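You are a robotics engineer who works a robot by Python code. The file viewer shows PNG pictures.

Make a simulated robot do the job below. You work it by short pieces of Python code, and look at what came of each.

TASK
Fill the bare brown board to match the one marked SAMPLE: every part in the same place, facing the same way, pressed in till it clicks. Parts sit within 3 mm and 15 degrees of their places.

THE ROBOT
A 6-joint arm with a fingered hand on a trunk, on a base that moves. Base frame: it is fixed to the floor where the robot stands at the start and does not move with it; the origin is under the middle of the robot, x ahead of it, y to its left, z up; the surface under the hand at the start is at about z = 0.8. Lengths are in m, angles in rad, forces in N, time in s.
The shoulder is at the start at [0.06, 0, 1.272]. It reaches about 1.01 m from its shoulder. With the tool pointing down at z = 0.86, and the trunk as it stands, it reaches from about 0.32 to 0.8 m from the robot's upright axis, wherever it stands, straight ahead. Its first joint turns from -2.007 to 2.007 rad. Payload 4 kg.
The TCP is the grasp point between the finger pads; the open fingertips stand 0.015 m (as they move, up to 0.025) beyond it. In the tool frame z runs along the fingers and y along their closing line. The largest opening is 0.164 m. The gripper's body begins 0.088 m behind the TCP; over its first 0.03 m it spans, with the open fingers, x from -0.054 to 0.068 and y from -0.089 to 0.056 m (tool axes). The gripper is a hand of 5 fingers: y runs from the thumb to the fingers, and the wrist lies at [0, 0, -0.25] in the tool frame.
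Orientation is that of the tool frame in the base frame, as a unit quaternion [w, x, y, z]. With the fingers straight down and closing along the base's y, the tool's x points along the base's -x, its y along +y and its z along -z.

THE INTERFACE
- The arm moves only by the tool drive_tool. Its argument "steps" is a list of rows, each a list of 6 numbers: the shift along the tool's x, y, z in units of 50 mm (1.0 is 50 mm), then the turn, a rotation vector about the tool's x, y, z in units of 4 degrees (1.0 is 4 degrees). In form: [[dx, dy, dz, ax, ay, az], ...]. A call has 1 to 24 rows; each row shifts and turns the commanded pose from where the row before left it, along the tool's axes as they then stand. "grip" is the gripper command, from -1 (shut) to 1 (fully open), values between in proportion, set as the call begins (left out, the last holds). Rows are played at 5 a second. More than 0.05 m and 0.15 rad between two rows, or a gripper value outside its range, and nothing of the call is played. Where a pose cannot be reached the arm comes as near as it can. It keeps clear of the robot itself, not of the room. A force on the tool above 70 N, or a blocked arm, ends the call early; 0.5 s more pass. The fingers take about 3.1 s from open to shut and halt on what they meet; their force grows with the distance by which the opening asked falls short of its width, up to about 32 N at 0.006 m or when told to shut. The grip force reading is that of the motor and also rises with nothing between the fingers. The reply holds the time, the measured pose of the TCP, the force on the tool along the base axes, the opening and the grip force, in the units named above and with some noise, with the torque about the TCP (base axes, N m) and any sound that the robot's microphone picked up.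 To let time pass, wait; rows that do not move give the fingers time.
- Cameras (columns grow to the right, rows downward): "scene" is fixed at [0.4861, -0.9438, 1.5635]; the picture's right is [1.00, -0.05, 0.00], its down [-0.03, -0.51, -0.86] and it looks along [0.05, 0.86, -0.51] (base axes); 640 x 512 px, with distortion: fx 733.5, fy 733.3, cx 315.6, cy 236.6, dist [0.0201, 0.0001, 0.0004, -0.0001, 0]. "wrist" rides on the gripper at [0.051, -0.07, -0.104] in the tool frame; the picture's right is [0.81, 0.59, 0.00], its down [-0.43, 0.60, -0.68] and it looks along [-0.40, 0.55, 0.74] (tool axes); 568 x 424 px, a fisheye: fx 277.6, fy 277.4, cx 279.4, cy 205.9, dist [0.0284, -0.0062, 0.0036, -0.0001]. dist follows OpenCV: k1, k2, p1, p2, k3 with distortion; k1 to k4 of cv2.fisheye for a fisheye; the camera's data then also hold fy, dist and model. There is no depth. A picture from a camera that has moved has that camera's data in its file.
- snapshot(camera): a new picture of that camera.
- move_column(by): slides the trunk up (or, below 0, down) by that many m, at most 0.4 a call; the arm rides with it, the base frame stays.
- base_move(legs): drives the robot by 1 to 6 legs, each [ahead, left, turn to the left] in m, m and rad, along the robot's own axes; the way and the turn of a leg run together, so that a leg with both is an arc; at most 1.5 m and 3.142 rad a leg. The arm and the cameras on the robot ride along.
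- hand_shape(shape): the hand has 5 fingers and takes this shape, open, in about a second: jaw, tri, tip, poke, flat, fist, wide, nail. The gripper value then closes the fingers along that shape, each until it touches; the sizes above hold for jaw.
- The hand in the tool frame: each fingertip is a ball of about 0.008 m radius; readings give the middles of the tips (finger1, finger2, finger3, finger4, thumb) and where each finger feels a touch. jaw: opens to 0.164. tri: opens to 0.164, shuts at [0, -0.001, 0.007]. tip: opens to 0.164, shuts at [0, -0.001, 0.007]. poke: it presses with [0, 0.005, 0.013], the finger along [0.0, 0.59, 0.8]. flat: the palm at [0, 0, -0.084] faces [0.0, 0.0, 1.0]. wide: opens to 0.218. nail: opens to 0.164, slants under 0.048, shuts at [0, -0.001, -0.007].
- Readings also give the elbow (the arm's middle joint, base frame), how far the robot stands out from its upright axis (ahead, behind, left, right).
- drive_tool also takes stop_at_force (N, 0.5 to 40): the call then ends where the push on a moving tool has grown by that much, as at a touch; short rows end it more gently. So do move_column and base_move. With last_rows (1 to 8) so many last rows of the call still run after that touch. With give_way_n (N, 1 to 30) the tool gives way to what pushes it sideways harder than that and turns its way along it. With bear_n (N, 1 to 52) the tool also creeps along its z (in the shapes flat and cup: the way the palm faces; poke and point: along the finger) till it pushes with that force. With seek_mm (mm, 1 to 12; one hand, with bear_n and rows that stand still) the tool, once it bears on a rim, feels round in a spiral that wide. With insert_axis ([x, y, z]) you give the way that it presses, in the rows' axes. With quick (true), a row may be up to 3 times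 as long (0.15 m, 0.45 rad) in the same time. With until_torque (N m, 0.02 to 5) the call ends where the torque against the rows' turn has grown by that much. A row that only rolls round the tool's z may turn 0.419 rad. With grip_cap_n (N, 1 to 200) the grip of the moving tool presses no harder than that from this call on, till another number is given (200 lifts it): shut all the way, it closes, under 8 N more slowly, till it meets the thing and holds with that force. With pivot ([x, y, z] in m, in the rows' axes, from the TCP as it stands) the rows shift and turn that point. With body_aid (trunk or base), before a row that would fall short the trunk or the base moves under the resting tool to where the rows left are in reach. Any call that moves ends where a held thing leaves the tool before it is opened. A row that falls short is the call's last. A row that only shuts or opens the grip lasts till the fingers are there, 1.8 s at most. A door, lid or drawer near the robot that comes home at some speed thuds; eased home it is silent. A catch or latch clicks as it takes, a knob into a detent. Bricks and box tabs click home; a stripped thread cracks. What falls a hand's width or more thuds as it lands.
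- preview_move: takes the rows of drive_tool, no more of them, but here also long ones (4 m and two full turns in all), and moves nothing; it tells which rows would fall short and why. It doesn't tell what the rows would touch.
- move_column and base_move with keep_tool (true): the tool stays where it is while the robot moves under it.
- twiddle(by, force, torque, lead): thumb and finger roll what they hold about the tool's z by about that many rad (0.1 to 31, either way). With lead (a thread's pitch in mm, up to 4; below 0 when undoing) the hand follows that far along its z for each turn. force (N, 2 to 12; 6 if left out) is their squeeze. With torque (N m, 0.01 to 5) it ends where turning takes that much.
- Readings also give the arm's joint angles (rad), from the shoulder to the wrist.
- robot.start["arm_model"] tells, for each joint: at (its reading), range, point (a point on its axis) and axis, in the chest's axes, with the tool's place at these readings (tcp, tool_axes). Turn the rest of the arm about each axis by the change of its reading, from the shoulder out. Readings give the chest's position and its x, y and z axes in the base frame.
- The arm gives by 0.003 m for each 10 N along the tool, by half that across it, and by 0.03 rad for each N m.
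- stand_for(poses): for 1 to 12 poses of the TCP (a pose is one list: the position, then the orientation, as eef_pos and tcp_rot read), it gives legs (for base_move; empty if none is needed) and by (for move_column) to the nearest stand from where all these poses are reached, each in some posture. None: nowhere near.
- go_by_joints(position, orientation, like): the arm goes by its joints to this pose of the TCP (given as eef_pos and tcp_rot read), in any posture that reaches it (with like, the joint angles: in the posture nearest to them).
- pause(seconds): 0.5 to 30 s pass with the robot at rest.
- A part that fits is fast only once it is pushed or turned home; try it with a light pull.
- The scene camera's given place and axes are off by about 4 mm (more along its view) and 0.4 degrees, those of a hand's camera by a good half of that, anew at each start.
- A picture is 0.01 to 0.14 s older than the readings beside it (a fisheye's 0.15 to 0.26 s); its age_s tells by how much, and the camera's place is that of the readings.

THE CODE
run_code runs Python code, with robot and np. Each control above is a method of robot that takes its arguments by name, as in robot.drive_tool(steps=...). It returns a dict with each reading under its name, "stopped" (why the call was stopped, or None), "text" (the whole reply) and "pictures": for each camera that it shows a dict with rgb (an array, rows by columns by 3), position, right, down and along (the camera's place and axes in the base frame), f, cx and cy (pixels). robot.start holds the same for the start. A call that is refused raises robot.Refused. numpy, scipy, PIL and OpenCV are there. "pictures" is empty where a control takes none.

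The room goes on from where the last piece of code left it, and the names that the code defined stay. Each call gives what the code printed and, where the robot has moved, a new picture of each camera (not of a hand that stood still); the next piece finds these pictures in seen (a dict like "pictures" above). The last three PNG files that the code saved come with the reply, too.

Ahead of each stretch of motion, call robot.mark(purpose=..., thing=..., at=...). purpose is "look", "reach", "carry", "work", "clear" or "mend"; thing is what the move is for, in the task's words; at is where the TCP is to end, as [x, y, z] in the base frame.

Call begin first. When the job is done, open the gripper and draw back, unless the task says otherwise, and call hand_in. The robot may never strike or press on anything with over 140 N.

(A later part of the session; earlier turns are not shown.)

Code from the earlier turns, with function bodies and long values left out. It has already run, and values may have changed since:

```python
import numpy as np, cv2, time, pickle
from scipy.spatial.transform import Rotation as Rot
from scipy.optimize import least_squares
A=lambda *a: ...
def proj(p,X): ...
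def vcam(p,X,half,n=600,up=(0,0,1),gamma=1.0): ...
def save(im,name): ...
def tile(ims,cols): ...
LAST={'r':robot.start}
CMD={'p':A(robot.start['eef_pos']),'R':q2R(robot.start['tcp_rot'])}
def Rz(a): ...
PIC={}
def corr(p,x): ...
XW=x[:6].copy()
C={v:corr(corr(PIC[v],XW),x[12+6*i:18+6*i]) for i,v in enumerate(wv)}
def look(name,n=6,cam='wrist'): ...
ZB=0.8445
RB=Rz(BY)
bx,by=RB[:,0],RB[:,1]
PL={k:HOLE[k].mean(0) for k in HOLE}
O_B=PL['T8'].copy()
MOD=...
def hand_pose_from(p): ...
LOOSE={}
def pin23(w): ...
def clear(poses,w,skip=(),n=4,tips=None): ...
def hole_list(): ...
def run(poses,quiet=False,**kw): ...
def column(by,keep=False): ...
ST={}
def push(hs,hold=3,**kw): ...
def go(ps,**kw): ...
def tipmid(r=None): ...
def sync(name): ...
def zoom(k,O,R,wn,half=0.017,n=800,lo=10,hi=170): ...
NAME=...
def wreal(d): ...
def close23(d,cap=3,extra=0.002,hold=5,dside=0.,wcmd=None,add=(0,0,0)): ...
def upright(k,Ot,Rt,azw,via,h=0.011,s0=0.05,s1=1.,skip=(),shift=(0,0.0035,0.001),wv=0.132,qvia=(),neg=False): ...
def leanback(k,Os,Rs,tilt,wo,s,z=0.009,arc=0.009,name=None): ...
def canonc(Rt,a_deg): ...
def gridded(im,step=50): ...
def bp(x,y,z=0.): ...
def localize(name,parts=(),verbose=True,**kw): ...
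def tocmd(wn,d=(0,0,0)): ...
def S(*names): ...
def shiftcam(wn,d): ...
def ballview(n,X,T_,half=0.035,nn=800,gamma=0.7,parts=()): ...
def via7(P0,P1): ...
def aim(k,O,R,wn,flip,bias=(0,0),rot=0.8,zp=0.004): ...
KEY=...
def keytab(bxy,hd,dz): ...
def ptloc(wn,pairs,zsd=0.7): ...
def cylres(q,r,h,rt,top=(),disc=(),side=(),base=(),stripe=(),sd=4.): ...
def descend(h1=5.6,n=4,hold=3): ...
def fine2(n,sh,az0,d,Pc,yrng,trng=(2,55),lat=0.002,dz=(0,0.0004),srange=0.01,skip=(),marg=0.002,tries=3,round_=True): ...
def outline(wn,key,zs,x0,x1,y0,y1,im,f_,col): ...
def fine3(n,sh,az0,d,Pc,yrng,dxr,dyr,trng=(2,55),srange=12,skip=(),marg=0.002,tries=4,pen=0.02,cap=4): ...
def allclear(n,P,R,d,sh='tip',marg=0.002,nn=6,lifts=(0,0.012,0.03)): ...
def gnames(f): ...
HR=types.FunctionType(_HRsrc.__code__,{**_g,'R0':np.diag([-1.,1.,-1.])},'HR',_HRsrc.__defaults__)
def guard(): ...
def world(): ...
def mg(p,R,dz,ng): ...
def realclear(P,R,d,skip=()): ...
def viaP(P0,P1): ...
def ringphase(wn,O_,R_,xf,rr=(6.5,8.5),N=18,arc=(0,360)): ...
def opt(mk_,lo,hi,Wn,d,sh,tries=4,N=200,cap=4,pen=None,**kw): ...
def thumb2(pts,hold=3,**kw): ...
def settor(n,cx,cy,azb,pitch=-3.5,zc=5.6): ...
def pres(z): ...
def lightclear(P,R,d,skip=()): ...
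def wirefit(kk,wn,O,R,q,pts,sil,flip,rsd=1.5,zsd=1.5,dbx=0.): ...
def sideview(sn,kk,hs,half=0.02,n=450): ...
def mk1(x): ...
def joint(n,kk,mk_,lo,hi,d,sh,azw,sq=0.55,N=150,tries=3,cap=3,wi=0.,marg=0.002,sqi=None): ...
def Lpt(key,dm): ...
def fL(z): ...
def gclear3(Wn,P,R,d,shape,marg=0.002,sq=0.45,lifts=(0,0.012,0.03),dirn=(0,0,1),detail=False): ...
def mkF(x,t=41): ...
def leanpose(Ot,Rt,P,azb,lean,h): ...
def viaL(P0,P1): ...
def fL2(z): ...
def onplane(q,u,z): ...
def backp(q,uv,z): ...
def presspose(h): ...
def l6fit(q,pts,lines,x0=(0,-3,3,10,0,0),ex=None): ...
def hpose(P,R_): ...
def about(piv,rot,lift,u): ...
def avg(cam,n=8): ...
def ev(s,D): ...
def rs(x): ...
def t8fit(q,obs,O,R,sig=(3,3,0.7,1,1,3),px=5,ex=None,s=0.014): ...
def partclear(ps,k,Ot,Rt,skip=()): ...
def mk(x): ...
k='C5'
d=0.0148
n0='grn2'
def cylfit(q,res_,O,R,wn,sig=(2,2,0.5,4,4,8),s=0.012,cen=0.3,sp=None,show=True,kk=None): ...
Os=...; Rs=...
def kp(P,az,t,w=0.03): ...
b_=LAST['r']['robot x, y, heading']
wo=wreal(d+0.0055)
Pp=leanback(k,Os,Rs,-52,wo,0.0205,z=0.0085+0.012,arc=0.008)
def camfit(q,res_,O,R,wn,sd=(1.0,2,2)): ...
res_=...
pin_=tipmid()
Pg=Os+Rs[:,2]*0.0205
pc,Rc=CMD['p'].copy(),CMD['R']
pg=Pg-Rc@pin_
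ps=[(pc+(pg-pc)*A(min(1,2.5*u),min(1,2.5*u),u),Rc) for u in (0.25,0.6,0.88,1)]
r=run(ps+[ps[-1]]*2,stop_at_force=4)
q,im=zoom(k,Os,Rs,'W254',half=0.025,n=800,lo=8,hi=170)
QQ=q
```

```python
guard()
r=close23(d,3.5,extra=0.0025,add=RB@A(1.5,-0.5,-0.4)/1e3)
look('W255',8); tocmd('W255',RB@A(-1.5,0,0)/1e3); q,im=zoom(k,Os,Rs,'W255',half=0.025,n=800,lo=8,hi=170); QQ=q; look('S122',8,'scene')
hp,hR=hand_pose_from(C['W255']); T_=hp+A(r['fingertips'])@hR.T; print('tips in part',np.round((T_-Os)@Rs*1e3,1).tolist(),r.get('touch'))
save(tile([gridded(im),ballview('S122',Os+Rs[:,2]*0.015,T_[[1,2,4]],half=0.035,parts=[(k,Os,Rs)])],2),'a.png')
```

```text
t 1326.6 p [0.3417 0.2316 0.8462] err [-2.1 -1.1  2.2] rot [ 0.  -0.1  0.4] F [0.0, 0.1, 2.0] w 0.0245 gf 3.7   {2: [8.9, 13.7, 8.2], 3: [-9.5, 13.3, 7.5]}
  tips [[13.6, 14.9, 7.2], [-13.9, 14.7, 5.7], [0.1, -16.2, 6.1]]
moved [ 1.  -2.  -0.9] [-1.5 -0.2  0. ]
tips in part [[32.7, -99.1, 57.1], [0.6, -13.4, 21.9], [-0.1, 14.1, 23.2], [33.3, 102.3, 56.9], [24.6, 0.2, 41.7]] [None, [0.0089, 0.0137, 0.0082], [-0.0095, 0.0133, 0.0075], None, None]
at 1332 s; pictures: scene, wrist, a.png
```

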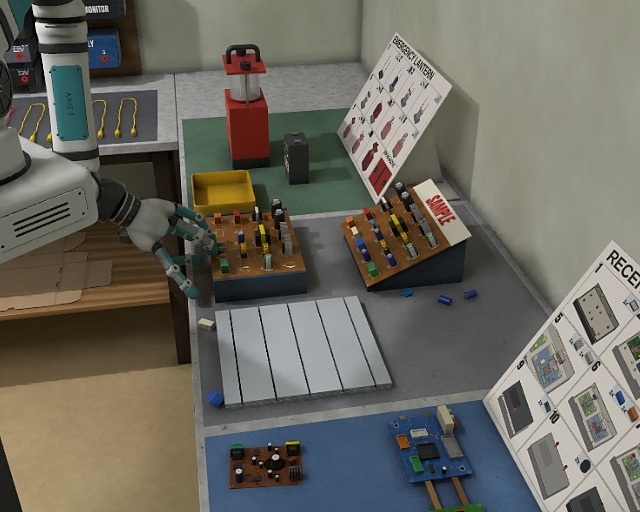

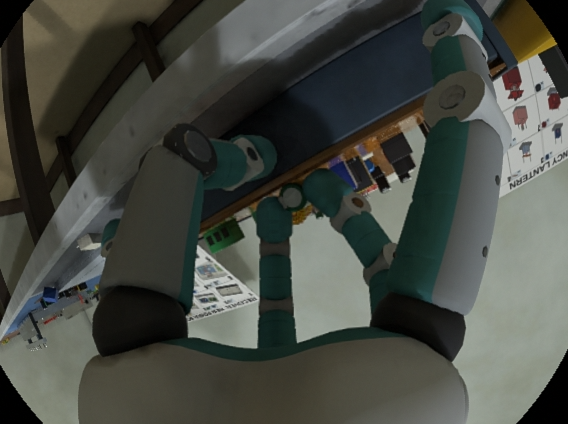

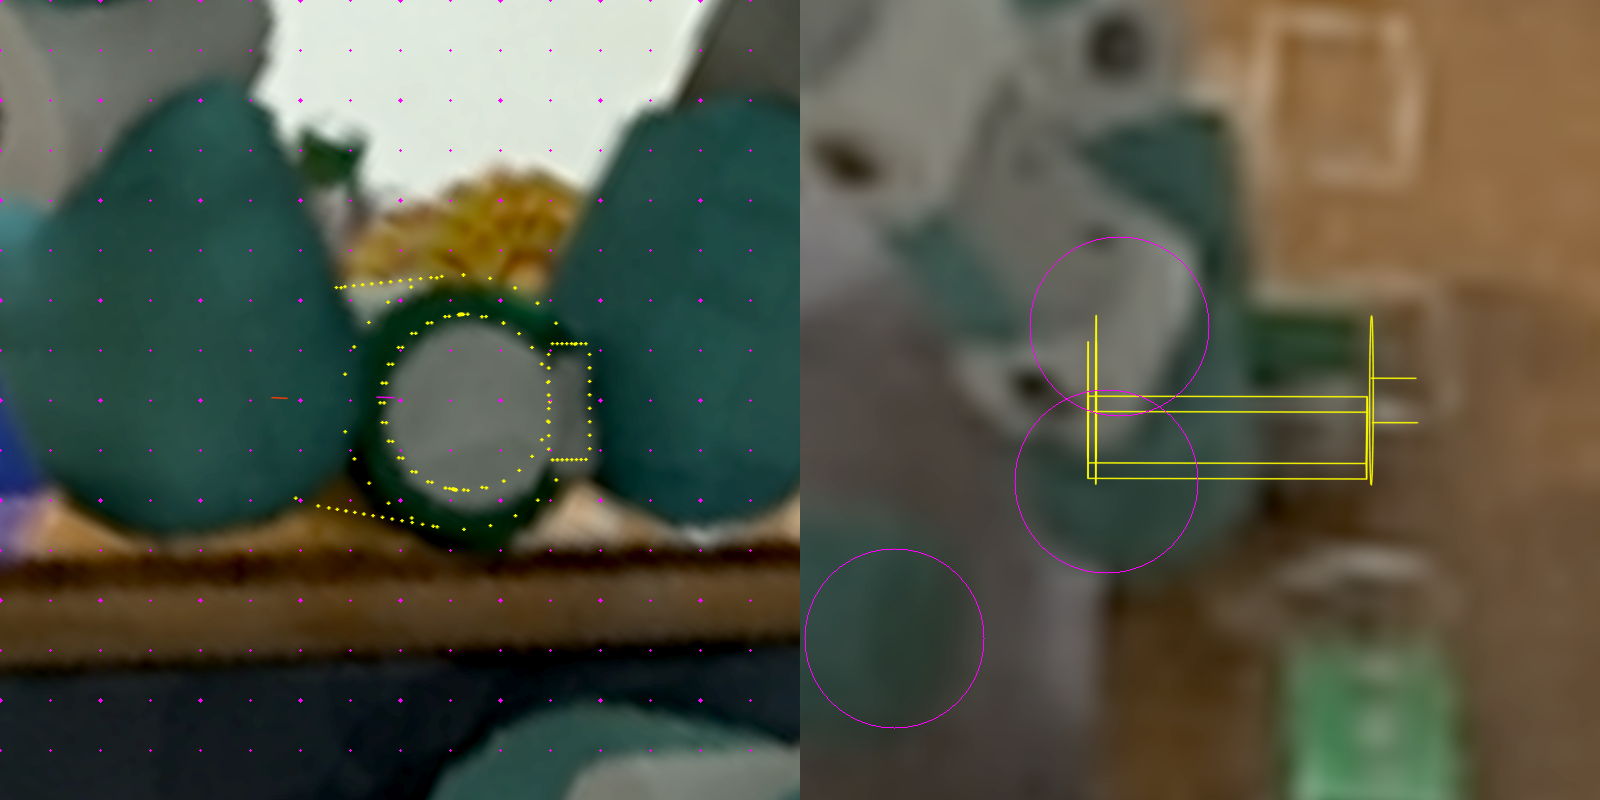

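```python
guard()
Rt=canonc(hR.T@Rs,52); Ot=tipmid()*A(0,1,1)-Rt[:,2]*0.0203; print(np.round(Rt,2),np.round(Ot*1e3,1))
LOOSE[n0].update(O=A(0,0,0)); 
ps,flip,Ot2,ok=upright(k,Ot,Rt,6.9,via7,shift=(0,0,0),h=0.012,skip=(n0,),neg=False,wv=0.14)
print(flip,ok,partclear(ps,k,Ot,Rt,skip=(n0,)))
```

```text
[[ 0.   -1.    0.  ]
 [-0.79 -0.   -0.62]
 [ 0.62  0.   -0.79]] [-0.  27.3 22.4]
flip 180 [ 6.9 38. ] side 0.0 [0.3  1.16 0.   1.33 0.23 1.3  0.23] 0.12
15 rows, max 30 mm 0.14 rad clear [(3.1, 'board', 'f3.0', 0), (8.2, 'bQ4', 'f2.1', 14), (15.6, 'table', 'f4.0', 0)]
  at the end [(6.6, 'bC10', 'th.n', 0), (6.8, 'bQ4', 'f2.1', 0), (10.2, 'board', 'f2.n', 0)]
  part clear [(8.0, 'board'), (23.6, 'bQ4'), (25.3, 'bC10')]
  crossing band -0.5 0.5 5
180 True [(2.7, 'board', 0), (23.3, 'bQ4', 11), (24.9, 'bC10', 11), (31.4, 'bL14', 0), (31.7, 'bC13', 0)]
at 1338 s; pictures: scene, wrist
```

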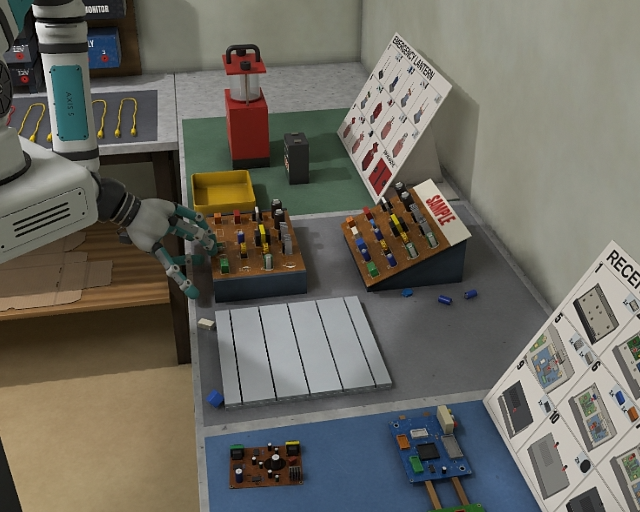

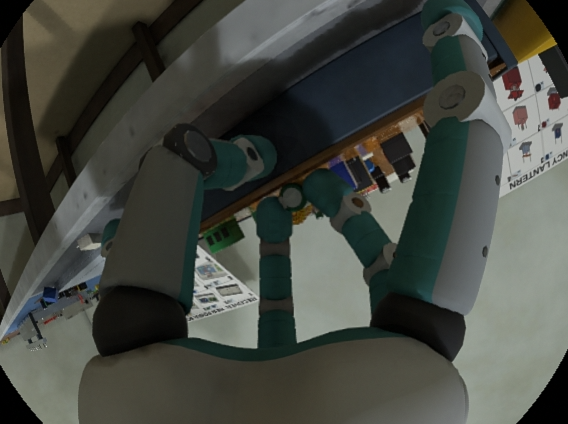

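```python
guard()
robot.mark(purpose='carry',thing=NAME[k],at=list(ps[-1][0]))
r=go(ps+[ps[-1]]*2,grip_cap_n=4.8)
look('W256',12); look('S123',8,'scene'); hp,hR=hand_pose_from(C['W256']); Ot=tipmid()*A(0,1,1)-Rt[:,2]*0.0203
localize('W256',[(k,hp+hR@Ot,hR@Rt)]); hp,hR=hand_pose_from(C['W256']); O,R=hp+hR@Ot,hR@Rt
print('hand-cmd',np.round((hp-CMD['p'])*1e3,1),'off',np.round(RB.T@(O-PL[k])*1e3,1))
q,im=zoom(k,O,R,'W256',half=0.022,n=900,lo=8,hi=150); QQ=q; q2,im2=zoom(k,O,R,'S123',half=0.03,n=900,lo=8,hi=200)
save(tile([gridded(q['rgb']),im,im2,q2['rgb']],2),'a.png')
```

```text
t 1342.0 p [0.4933 0.1773 0.8942] err [-2.1 -0.   3.2] rot [-0.1 -0.1  0.2] F [-0.1, 0.13, -0.04] w 0.0235 gf 4.8   {2: [7.9, 12.0, 7.6], 3: [-7.8, 12.7, 6.2]}
  q [0.295, 1.138, 0.0, 1.356, 0.232, 1.279, 0.229]
localize n 4 ['C15', 'C19'] shift mm [ 0.96  0.85 -0.08] rot mrad [-0.5  2.6 -0.4] px med 5.40 max 6.56 pre [ 0.9  2.1 -0.9]
hand-cmd [-0.3  4.9  0.1] off [-0.4  4.9 13.2]
at 1348 s; pictures: scene, wrist, a.png
```

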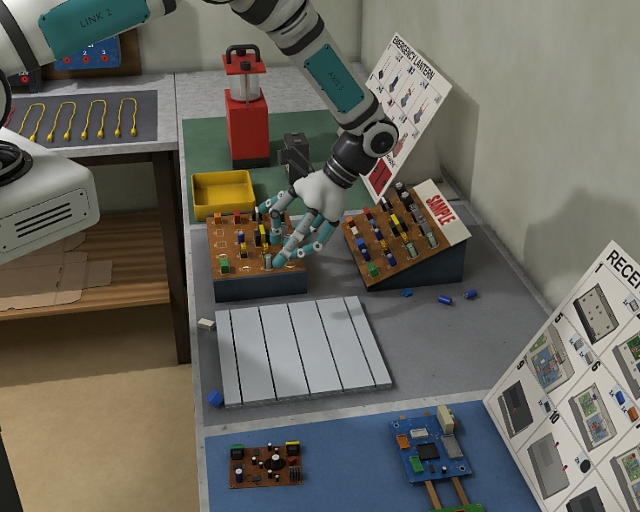

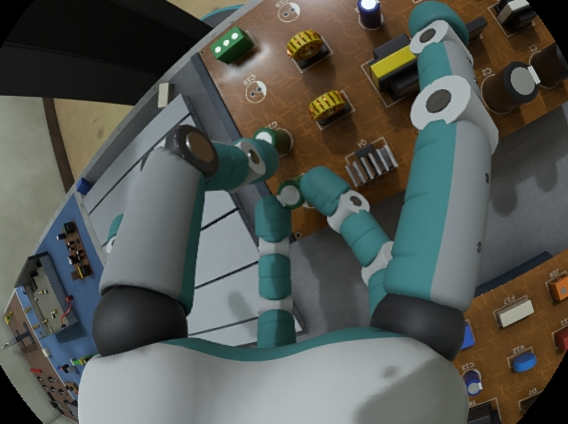

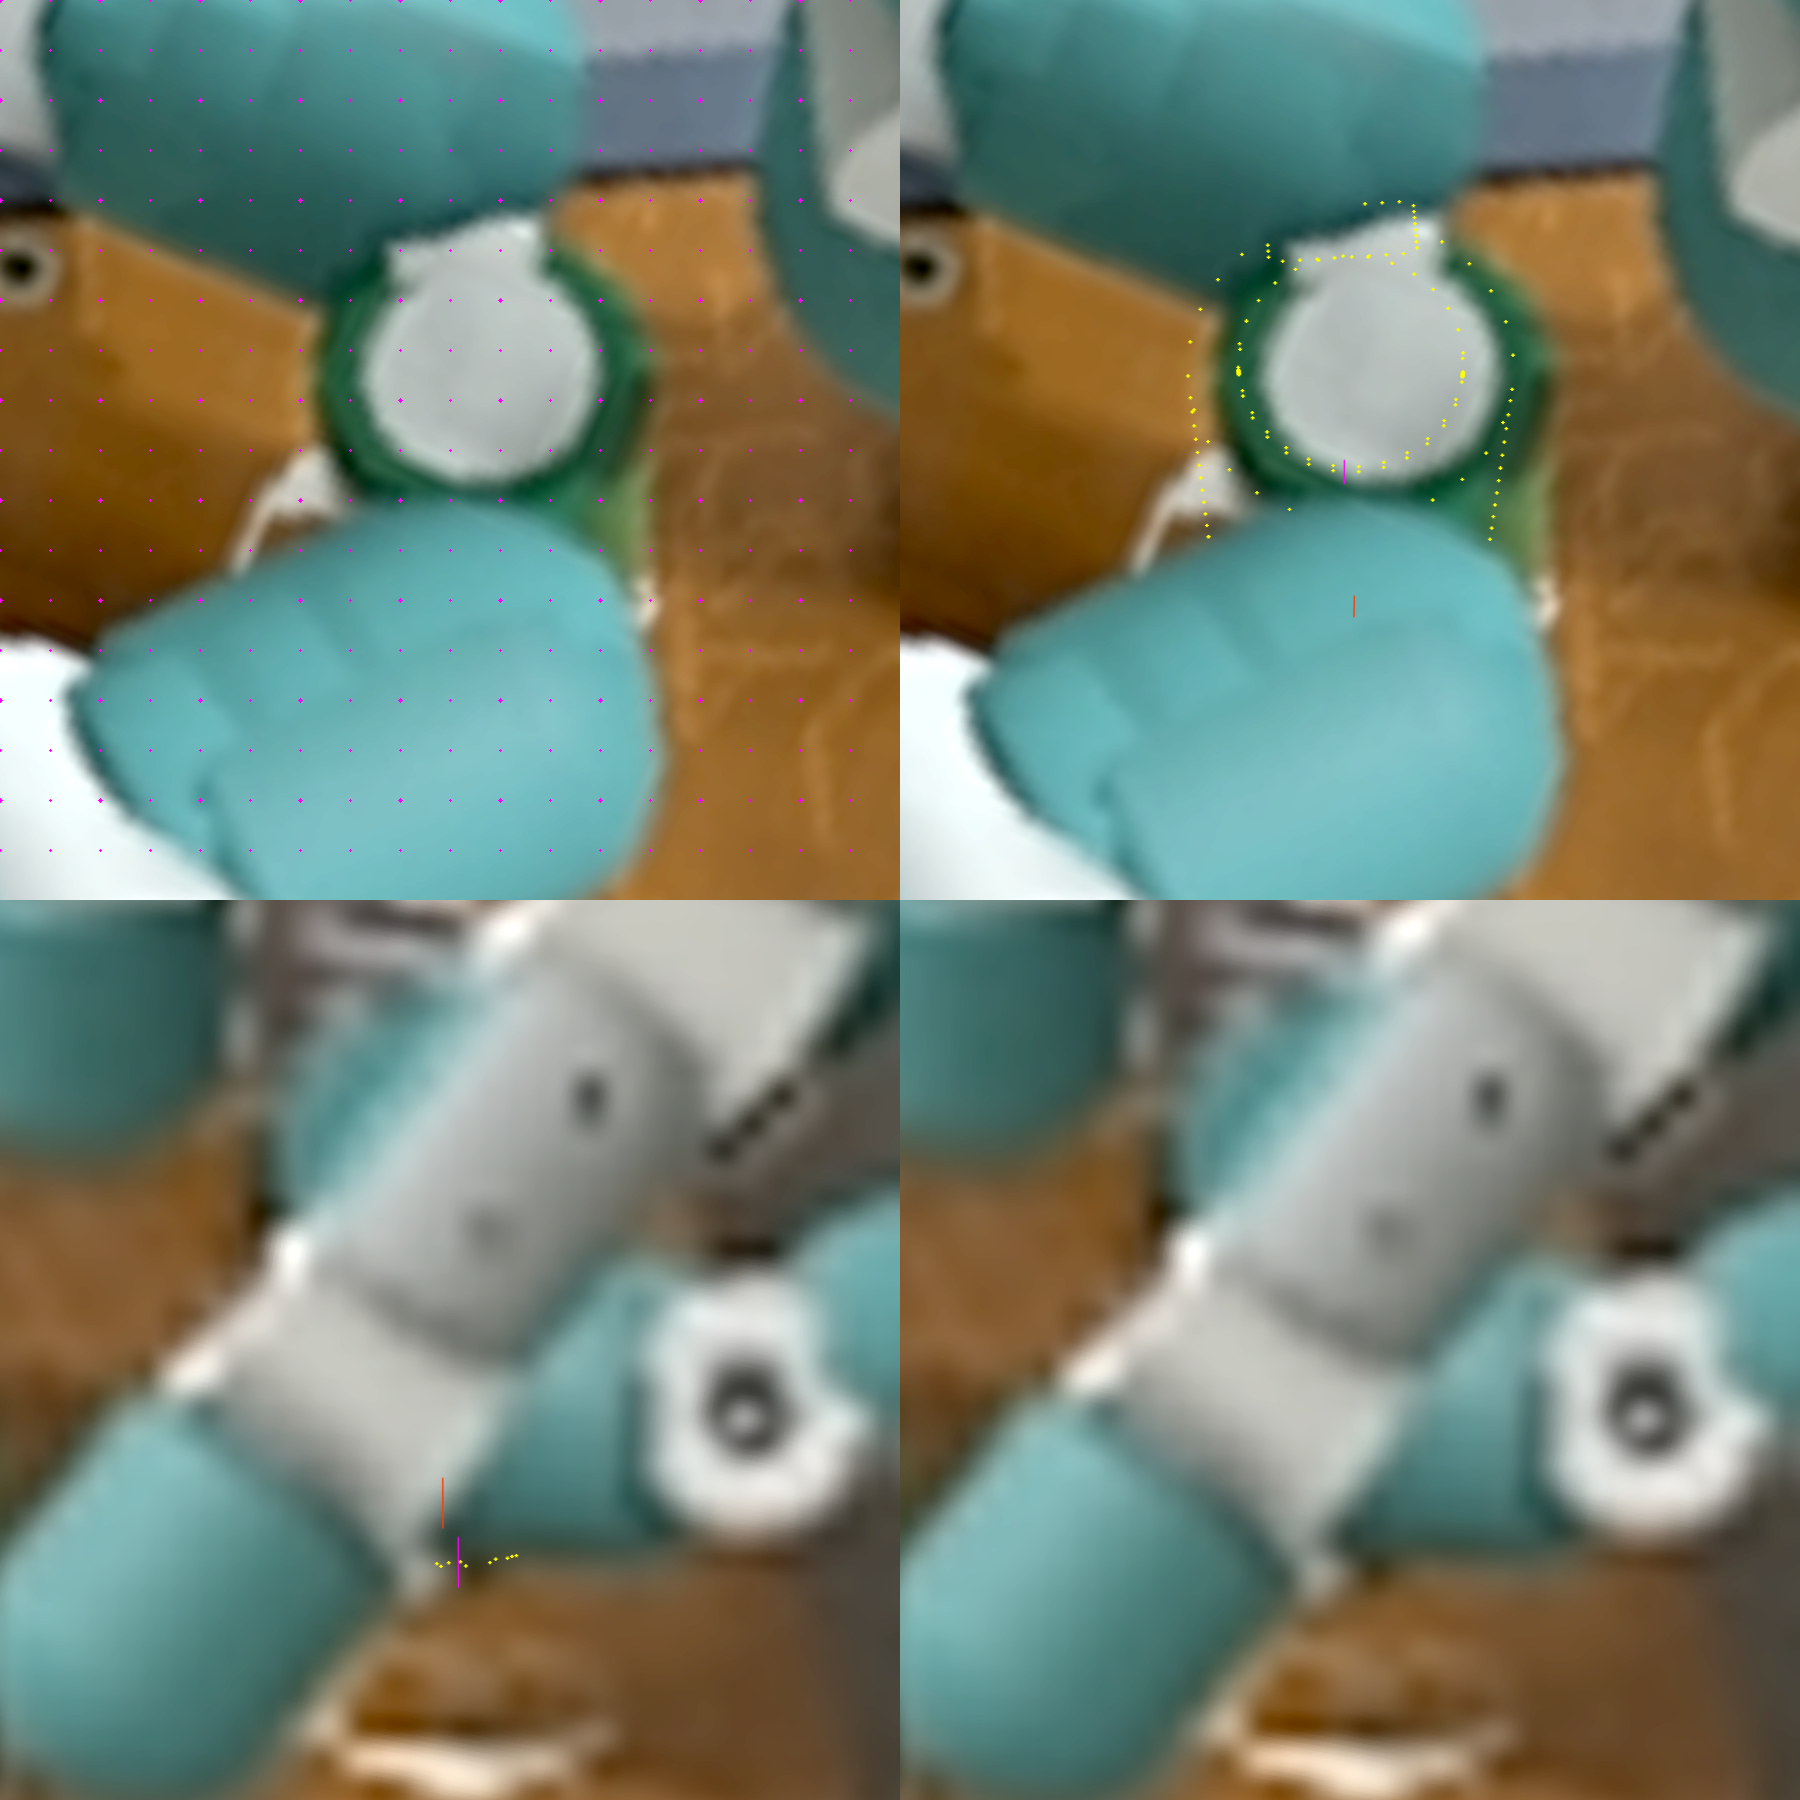

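```python
guard()
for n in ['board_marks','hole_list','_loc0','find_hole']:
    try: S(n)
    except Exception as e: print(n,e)
C['W256']=corr(PIC['W256'],XW); hp,hR=hand_pose_from(C['W256']); print('hand-cmd',np.round((hp-CMD['p'])*1e3,1))
try: print(hole_list())
except Exception as e: print(e)
ims=[]
for kk in ('C15','C19'):
    q=vcam(C['W256'],PL[kk],0.012,500,gamma=0.8); im=q['rgb'].copy()
    for s_ in (-1,1):
        u=proj(q,(PL[kk]+by*s_*MOD[kk]['pitch']/2e3)[None])[0]; cv2.drawMarker(im,(int(u[0]),int(u[1])),(0,255,255),cv2.MARKER_CROSS,15,1)
    ims.append(gridded(im))
q=vcam(C['W256'],PL['C5']+RB@A(0.015,-0.02,0),0.02,500,gamma=0.8); ims.append(gridded(q['rgb']))
save(tile(ims,3),'a.png')
```

```text
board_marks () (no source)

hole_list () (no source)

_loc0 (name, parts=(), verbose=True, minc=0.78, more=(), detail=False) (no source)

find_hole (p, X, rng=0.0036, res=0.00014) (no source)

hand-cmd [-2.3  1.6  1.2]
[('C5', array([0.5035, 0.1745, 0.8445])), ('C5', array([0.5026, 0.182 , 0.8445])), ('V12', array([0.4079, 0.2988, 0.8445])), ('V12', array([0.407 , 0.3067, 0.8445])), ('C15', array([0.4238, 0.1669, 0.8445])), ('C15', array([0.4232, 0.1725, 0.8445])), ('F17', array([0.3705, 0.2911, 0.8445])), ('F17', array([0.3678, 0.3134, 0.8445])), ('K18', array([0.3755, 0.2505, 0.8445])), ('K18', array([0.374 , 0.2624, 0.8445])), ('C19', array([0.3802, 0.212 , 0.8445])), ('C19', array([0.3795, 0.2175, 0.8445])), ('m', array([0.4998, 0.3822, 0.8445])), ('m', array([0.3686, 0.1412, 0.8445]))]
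at 1348 s; pictures: a.png
```

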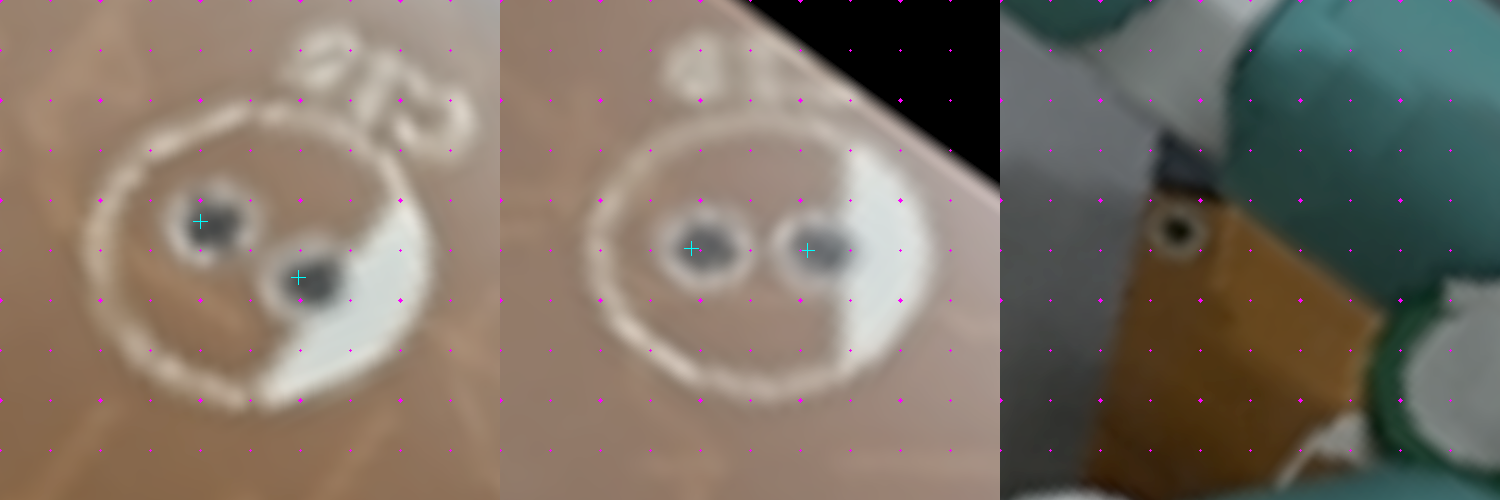

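```python
guard()
ms=[RB.T@(p_-O_B)*1e3 for n_,p_ in hole_list() if n_=='m']; print(np.round(ms,1))
M3=O_B+RB@A(ms[0][0],ms[1][1],0)/1e3
def rawpx(q,wn,u,z=ZB): return proj(C[wn],backp(q,[u],z))[0]
pairs=[]
for kk,us in (('C15',((211,224),(310,280))),('C19',((203,248),(318,251)))):
    q=vcam(C['W256'],PL[kk],0.012,500,gamma=0.8)
    for s_,u in zip((-1,1),us): pairs.append((PL[kk]+by*s_*MOD[kk]['pitch']/2e3,rawpx(q,'W256',u)))
q=vcam(C['W256'],PL['C5']+RB@A(0.015,-0.02,0),0.02,500,gamma=0.8); print('corner hole seen at',np.round(RB.T@(backp(q,[(178,229)],ZB)[0]-O_B)*1e3,2))
pairs+=[(M3,rawpx(q,'W256',(178,229)))]*2
ptloc('W256',pairs,zsd=1.0); hp,hR=hand_pose_from(C['W256']); print('hand-cmd',np.round((hp-CMD['p'])*1e3,1))
O,R=hp+hR@Ot,hR@Rt; q,im=zoom(k,O,R,'W256',half=0.018,n=1000,lo=8,hi=150); QQ=q; im=gridded(q['rgb'])
ff=np.radians(np.arange(0,360,6.)); 
for u in proj(q,PL[k]+np.c_[np.cos(ff),np.sin(ff),0*ff]*0.0087): cv2.circle(im,(int(u[0]),int(u[1])),1,(0,255,255),-1)
save(im,'a.png')
```

```text
[[  61.2  113.7    0. ]
 [ -98.  -109.8    0. ]]
corner hole seen at [  60.88 -109.81    0.  ]
camera shift [ 0.25 -0.31  0.04] res [-0.15  0.09 -0.22  0.12 -0.36  0.05 -0.32 -0.08  0.52 -0.08  0.52 -0.08]
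hand-cmd [-2.1  1.3  1.3]
at 1348 s; pictures: a.png
```

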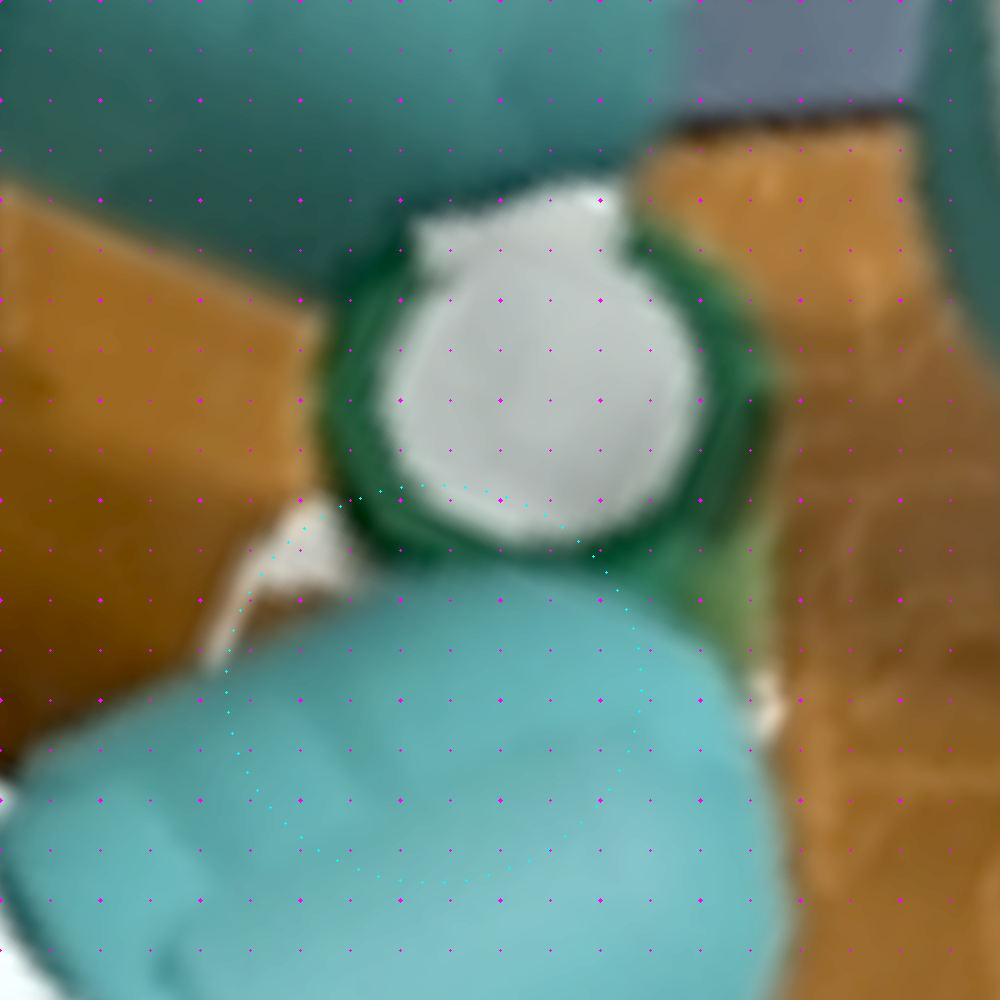

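```python
guard()
res_=cylres(QQ,7.6,24.8,5.25,top=[(315,410),(333,305),(365,543),(766,335),(700,235)],disc=[(383,400),(418,292),(540,543),(703,390),(660,278),(430,505),(660,495)],side=[(779,500),(773,630)],stripe=[((625,180),(3.4,7.62,24.8)),((622,255),(3.4,4.6,24.8)),((422,275),(-3.4,4.6,24.8))])
O2,R2,Ot2,Rt2=cylfit(QQ,res_,O,R,'W256',sig=(2,2,1.5,1.0,6,6),s=0.02,cen=0.3,sp=(20.3,0.6))
def rep(O,R,flip): print('off',np.round(RB.T@(O-PL[k])*1e3,1),'pins',np.round(RB.T@(O-R[:,2]*0.004-PL[k])*1e3,1),'rot',np.round(np.degrees(Rot.from_matrix(RB.T@R@Rz(flip).T).as_rotvec()),1))
rep(O2,R2,180)
sk=(backp(QQ,[(215,660),(243,575),(290,515)],ZB)-PL[k])@RB*1e3; print(np.round(sk,1).tolist(),np.round(np.hypot(sk[:,0],sk[:,1]),2))
```

```text
res [ 0.1  1.6  0.9  0.9  0.9  0.2  1.5  0.4  0.7  2.1  1.   1.   1.5 -0.6 -0.7 -2.2  1.3 -0.8  1.  -0.5] moved [-1.6  0.7  0.6 -1.   3.9  0.9]
tips in part [[-1.4, -13.6, 20.6], [-1.9, 14.6, 19.1]] axis in hand [ 0.017 -0.561 -0.828] y [-1.    0.   -0.02]
off [-5.6  1.8 14.9] pins [-5.9  1.7 10.9] rot [-1.1  3.8  0.9]
[[9.1, -1.6, 0.0], [7.7, -5.2, 0.0], [5.6, -7.8, 0.0]] [9.23 9.33 9.58]
at 1348 s; pictures: a.png
```

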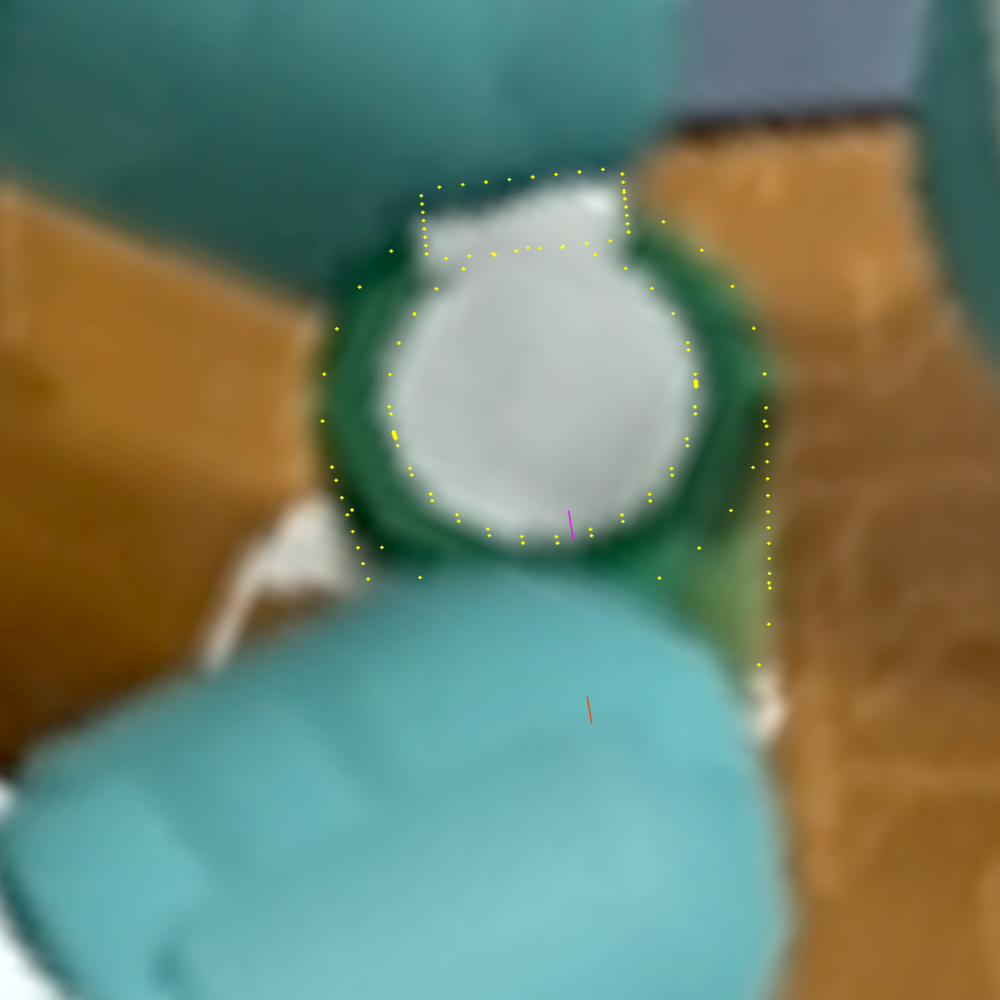

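```python
guard()
def darkhole(wn,X,rng=0.0016):
    q=vcam(C[wn],X,0.004,160); g=cv2.GaussianBlur(q['rgb'].astype(np.float32).sum(2),(0,0),8); yy,xx=np.mgrid[:160,:160]; m=np.hypot(xx-80,yy-80)<rng/0.004*80
    i=np.argmin(np.where(m,g,1e9)); y0,x0=divmod(i,160); g2=cv2.GaussianBlur(q['rgb'].astype(np.float32).sum(2),(0,0),2); dm=np.hypot(xx-x0,yy-y0)
    ring=np.median(g2[(dm>28)&(dm<36)]); w_=np.clip((ring+g2[dm<6].min())/2-g2,0,None)*(dm<26); u=A((w_*xx).sum()/w_.sum(),(w_*yy).sum()/w_.sum())
    return rawpx(q,wn,u),(ring-g2[dm<6].min())/ring,np.hypot(x0-80,y0-80)/20
def myloc(wn,pts,pre=(0,0,0),zsd=0.8,rng=0.0016):
    C[wn]=corr(PIC[wn],XW); shiftcam(wn,pre); pairs=[]
    for X_ in pts:
        u0=proj(C[wn],X_[None])[0]
        if not(8<u0[0]<560 and 8<u0[1]<416): continue
        u,c_,o_=darkhole(wn,X_,rng); print('   hole contrast %.2f off %.1f'%(c_,o_),end=';')
        if c_>0.2 and o_<rng*1e3-0.1: pairs.append((X_,u))
    print(); ptloc(wn,pairs,zsd=zsd); hp,hR=hand_pose_from(C[wn]); print('hand-cmd',np.round((hp-CMD['p'])*1e3,1)); return hp,hR
def holes(*ks): return [PL[kk]+by*s_*MOD[kk]['pitch']/2e3 for kk in ks for s_ in (-1,1)]
Ot,Rt=Ot2,Rt2; print(aim(k,O2,R2,'W256',180,rot=0.85)); r=descend(6.0,n=5)
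look('W257',10); hp,hR=myloc('W257',holes('C15','C19')+[M3,M3])
O,R=hp+hR@Ot,hR@Rt; rep(O,R,180); q,im=zoom(k,O,R,'W257',half=0.018,n=1000,lo=8,hi=150); QQ=q; im=gridded(im)
for u in proj(q,PL[k]+np.c_[np.cos(ff),np.sin(ff),0*ff]*0.0093): cv2.circle(im,(int(u[0]),int(u[1])),1,(0,255,255),-1)
save(im,'a.png')
```

```text
14.90633641769168
t 1350.4 p [0.4959 0.1754 0.8846] err [-3.6 -0.2  2.8] rot [-0.1 -0.2  0.2] F [0.02, 0.2, -0.19] w 0.0235 gf 4.4   {2: [8.5, 11.5, 7.0], 3: [-8.1, 11.9, 6.4]}
   hole contrast 0.57 off 1.3;   hole contrast 0.58 off 1.4;   hole contrast 0.68 off 0.9;   hole contrast 0.68 off 0.9;
camera shift [ 0.44  0.78 -0.72] res [ 0.21 -0.01  0.34  0.04 -0.25 -0.02 -0.25 -0.02]
hand-cmd [-2.5  2.1  1.2]
off [-0.2  0.8  5.9] pins [-0.2  0.8  1.9] rot [-0.2  0.5  0.4]
at 1353 s; pictures: scene, wrist, a.png
```

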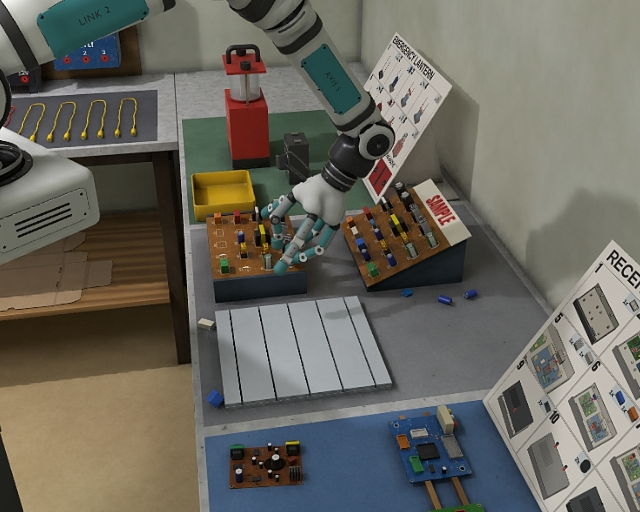

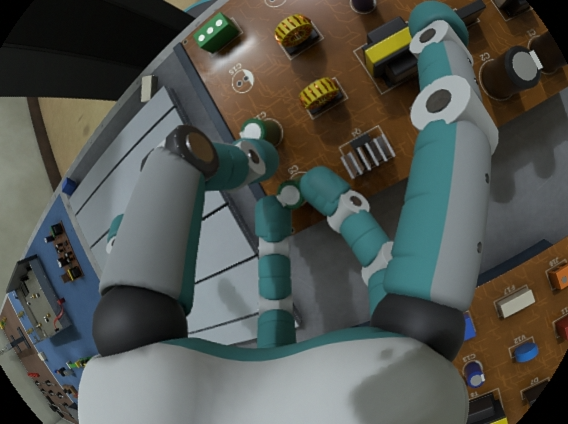

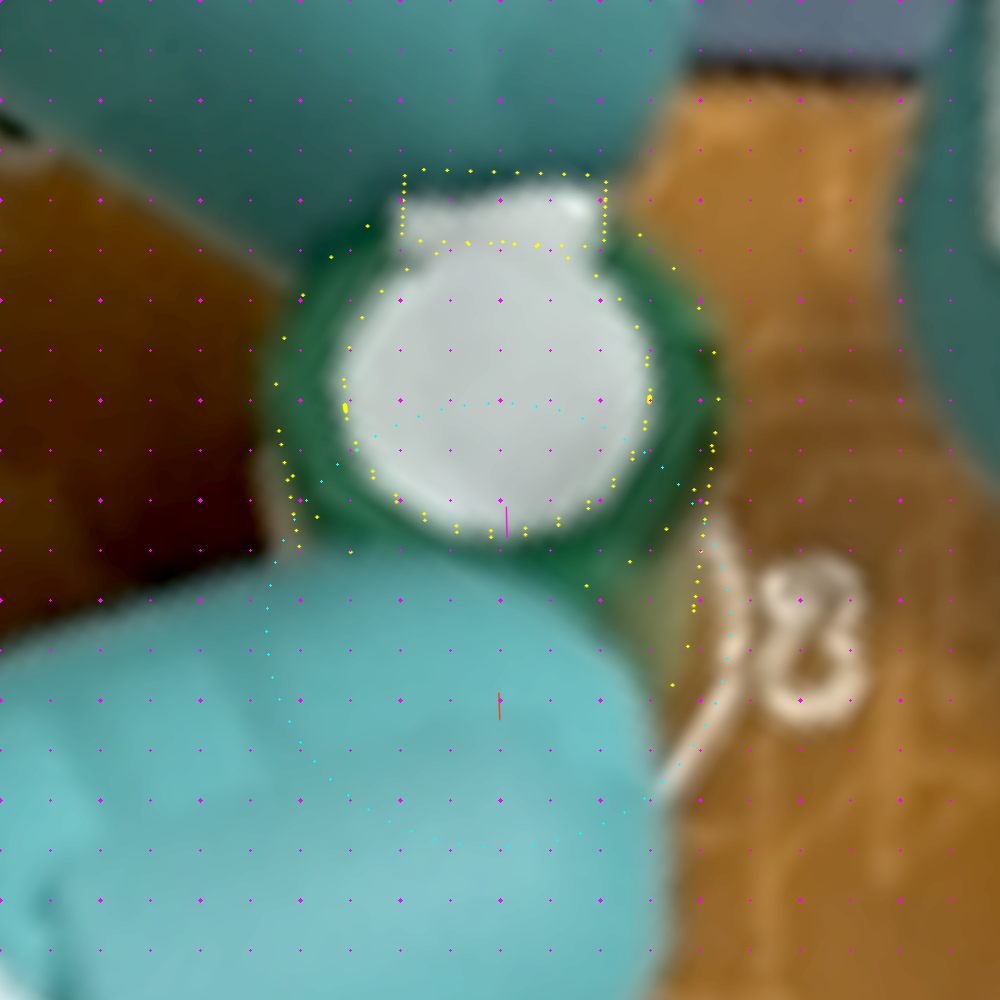

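```python
guard()
p0,R_=ST['zero']; ST['zero']=(p0+RB@A(0.0,-0.7,0)/1e3,R_)
robot.mark(purpose='carry',thing=NAME[k],at=list(ST['zero'][0]))
r=push([5.7,5.0,4.3,3.3,2.1]); print(r['mean force'],r.get('heard'))
```

```text
t 1355.5 p [0.4964 0.1753 0.8799] err [-3.2  0.4  2. ] rot [-0.1 -0.2  0.2] F [-0.04, -0.34, 1.18] w 0.0234 gf 5.1   {2: [7.4, 11.1, 6.8], 3: [-8.3, 11.0, 7.1]}
[-0.04, -0.34, 1.18] None
at 1356 s; pictures: scene, wrist
```

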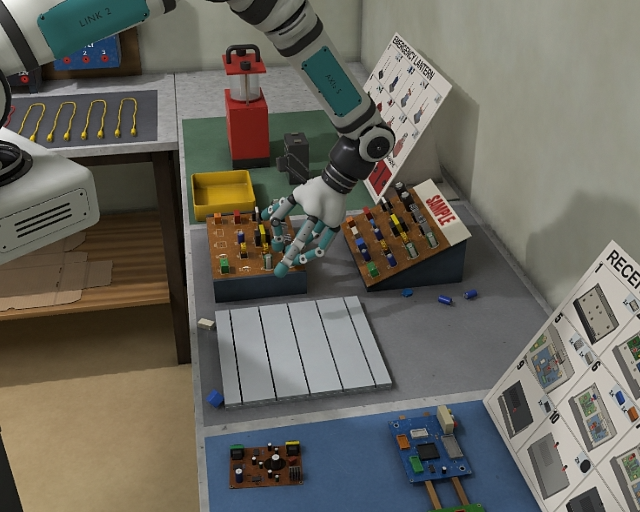

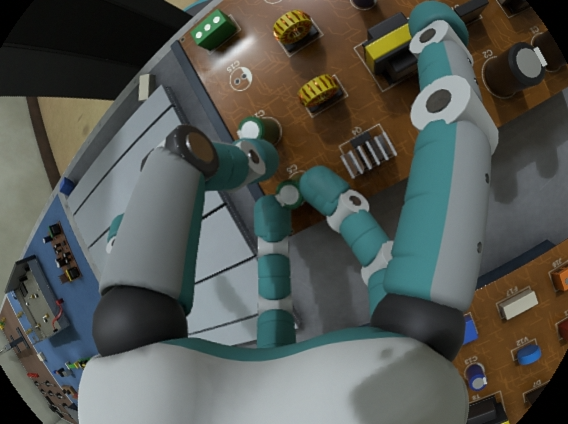

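```python
guard()
look('W258',12); hp,hR=myloc('W258',holes('C15'))
O,R=hp+hR@Ot,hR@Rt; rep(O,R,180); q,im=zoom(k,O,R,'W258',half=0.018,n=1000,lo=8,hi=150); QQ=q; im=gridded(im)
for u in proj(q,PL[k]+np.c_[np.cos(ff),np.sin(ff),0*ff]*0.0093): cv2.circle(im,(int(u[0]),int(u[1])),1,(0,255,255),-1)
save(im,'a.png')
look('S124',10,'scene'); q2,im2=zoom(k,O,R,'S124',half=0.035,n=800,lo=8,hi=200); save(im2,'b.png')
```

```text
hole contrast 0.58 off 0.5;   hole contrast 0.53 off 0.5;
camera shift [ 0.56 -0.01 -0.03] res [ 0.05 -0.05 -0.05  0.05]
hand-cmd [-2.1  1.8  1.1]
off [ 0.2 -0.1  2. ] pins [ 0.1 -0.1 -2. ] rot [-0.   0.5  0.3]
at 1365 s; pictures: a.png, b.png
```

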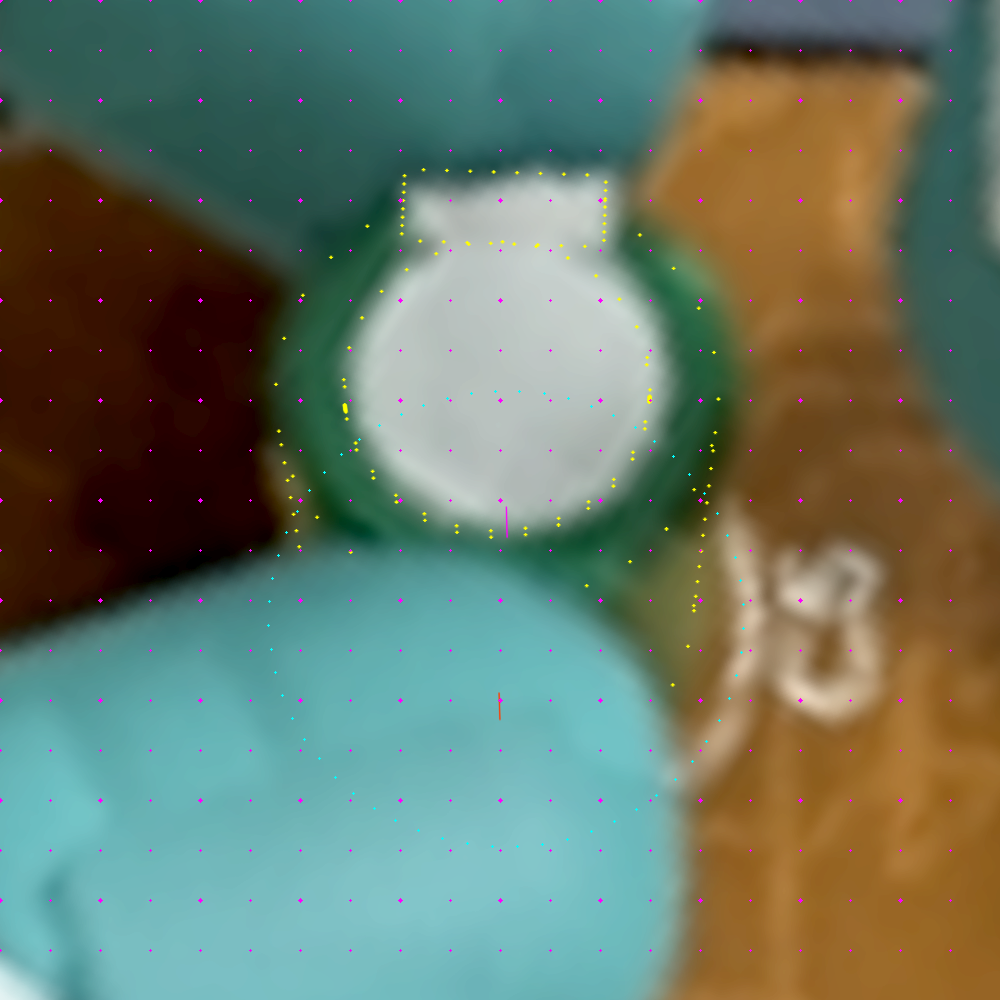

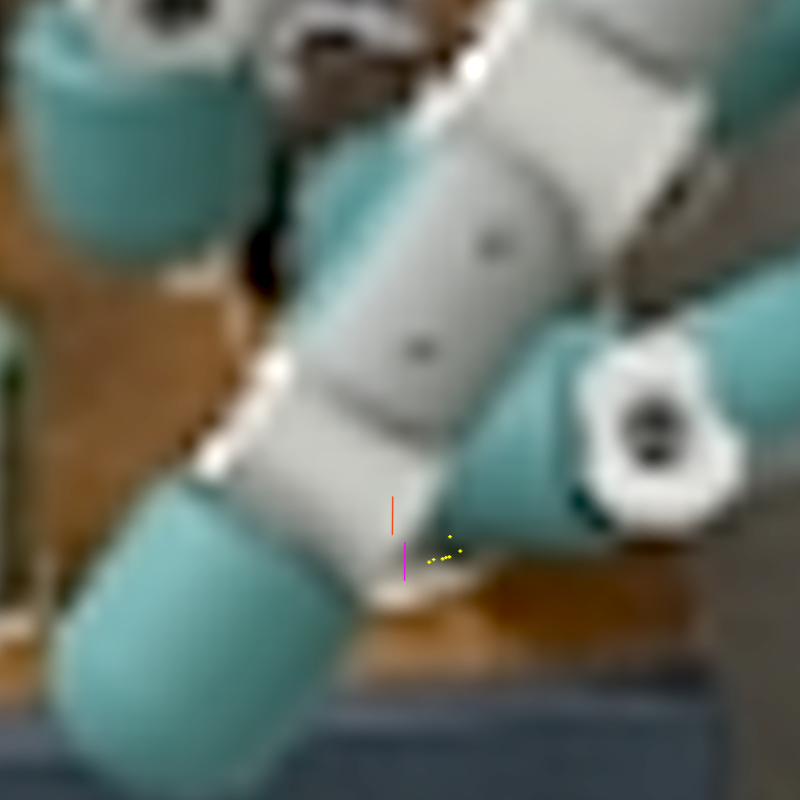

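```python
guard()
res0=cylres(QQ,7.75,24.8,5.35,top=[(270,385),(295,290),(742,370),(715,280),(650,218),(310,510)],disc=[(350,385),(400,262),(510,535),(670,380),(620,262),(395,485),(630,485)],side=[(731,490),(718,620)],stripe=[((617,177),(3.5,7.9,24.8)),((608,245),(3.5,4.7,24.8)),((412,245),(-3.5,4.7,24.8))])
for zp in (0,-1,-2):
    res_=lambda O_,R_:np.r_[res0(O_,R_),((O_-R_[:,2]*0.004-PL[k])[2]*1e3-zp)/0.1]
    O2,R2,Ot2,Rt2=cylfit(QQ,res_,O,R,'W258',sig=(2,2,3,1.5,4,4),s=0.02,cen=0,show=zp==0); rep(O2,R2,180)
sk=(backp(QQ,[(735,520),(752,610),(740,705),(695,775)],ZB)-PL[k])@RB*1e3
so=least_squares(lambda x:np.r_[(np.hypot(sk[:,0]-x[0],sk[:,1]-x[1])-x[2])/0.1,(x[2]-9.3)/0.15],[0,0,9.3]); print('silk',np.round(so.x,2))
```

```text
res [ 0.7  0.7 -0.2  0.5 -1.   0.2 -1.3  0.9  0.4 -0.3  1.4 -1.1  0.6 -0.4  0.4  0.5 -2.8  1.6  0.7 -0.9 -0.2 -0.1] moved [-0.4  0.6  2.   1.3  0.1  0.4]
tips in part [[-0.3, -12.2, 19.7], [-1.9, 15.4, 18.8]] axis in hand [-0.005 -0.559 -0.829] y [-1.    0.02 -0.01]
off [-0.3  1.   4. ] pins [-0.3  1.1 -0. ] rot [1.2 0.6 0.7]
res [ 1.1  1.1  0.2  0.7 -0.9  0.5 -1.   1.1  0.6  0.1  1.6 -1.   0.9 -0.1  0.3  0.4 -2.7  1.5  0.7 -0.7 -0.2  0.1] moved [-0.4  0.2  1.   0.5  0.3  0.3]
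tips in part [[-0.3, -12.6, 20.8], [-1.9, 14.9, 19.6]] axis in hand [ 0.008 -0.556 -0.831] y [-1.    0.01 -0.02]
off [-0.4  0.3  3. ] pins [-0.4  0.4 -1. ] rot [0.5 0.8 0.5]
res [ 1.5  1.4  0.7  1.  -0.7  0.9 -0.8  1.2  0.7  0.4  1.8 -0.8  1.2  0.1  0.2  0.4 -2.6  1.4  0.8 -0.6 -0.1  0.2] moved [-0.4 -0.2  0.1 -0.1  0.6  0.1]
tips in part [[-0.2, -13.0, 21.9], [-2.0, 14.5, 20.4]] axis in hand [ 0.02  -0.552 -0.834] y [-1.    0.   -0.03]
off [-0.4 -0.3  2. ] pins [-0.5 -0.3 -2. ] rot [-0.2  1.1  0.4]
silk [-0.42  0.03  9.35]
at 1365 s; pictures: a.png
```

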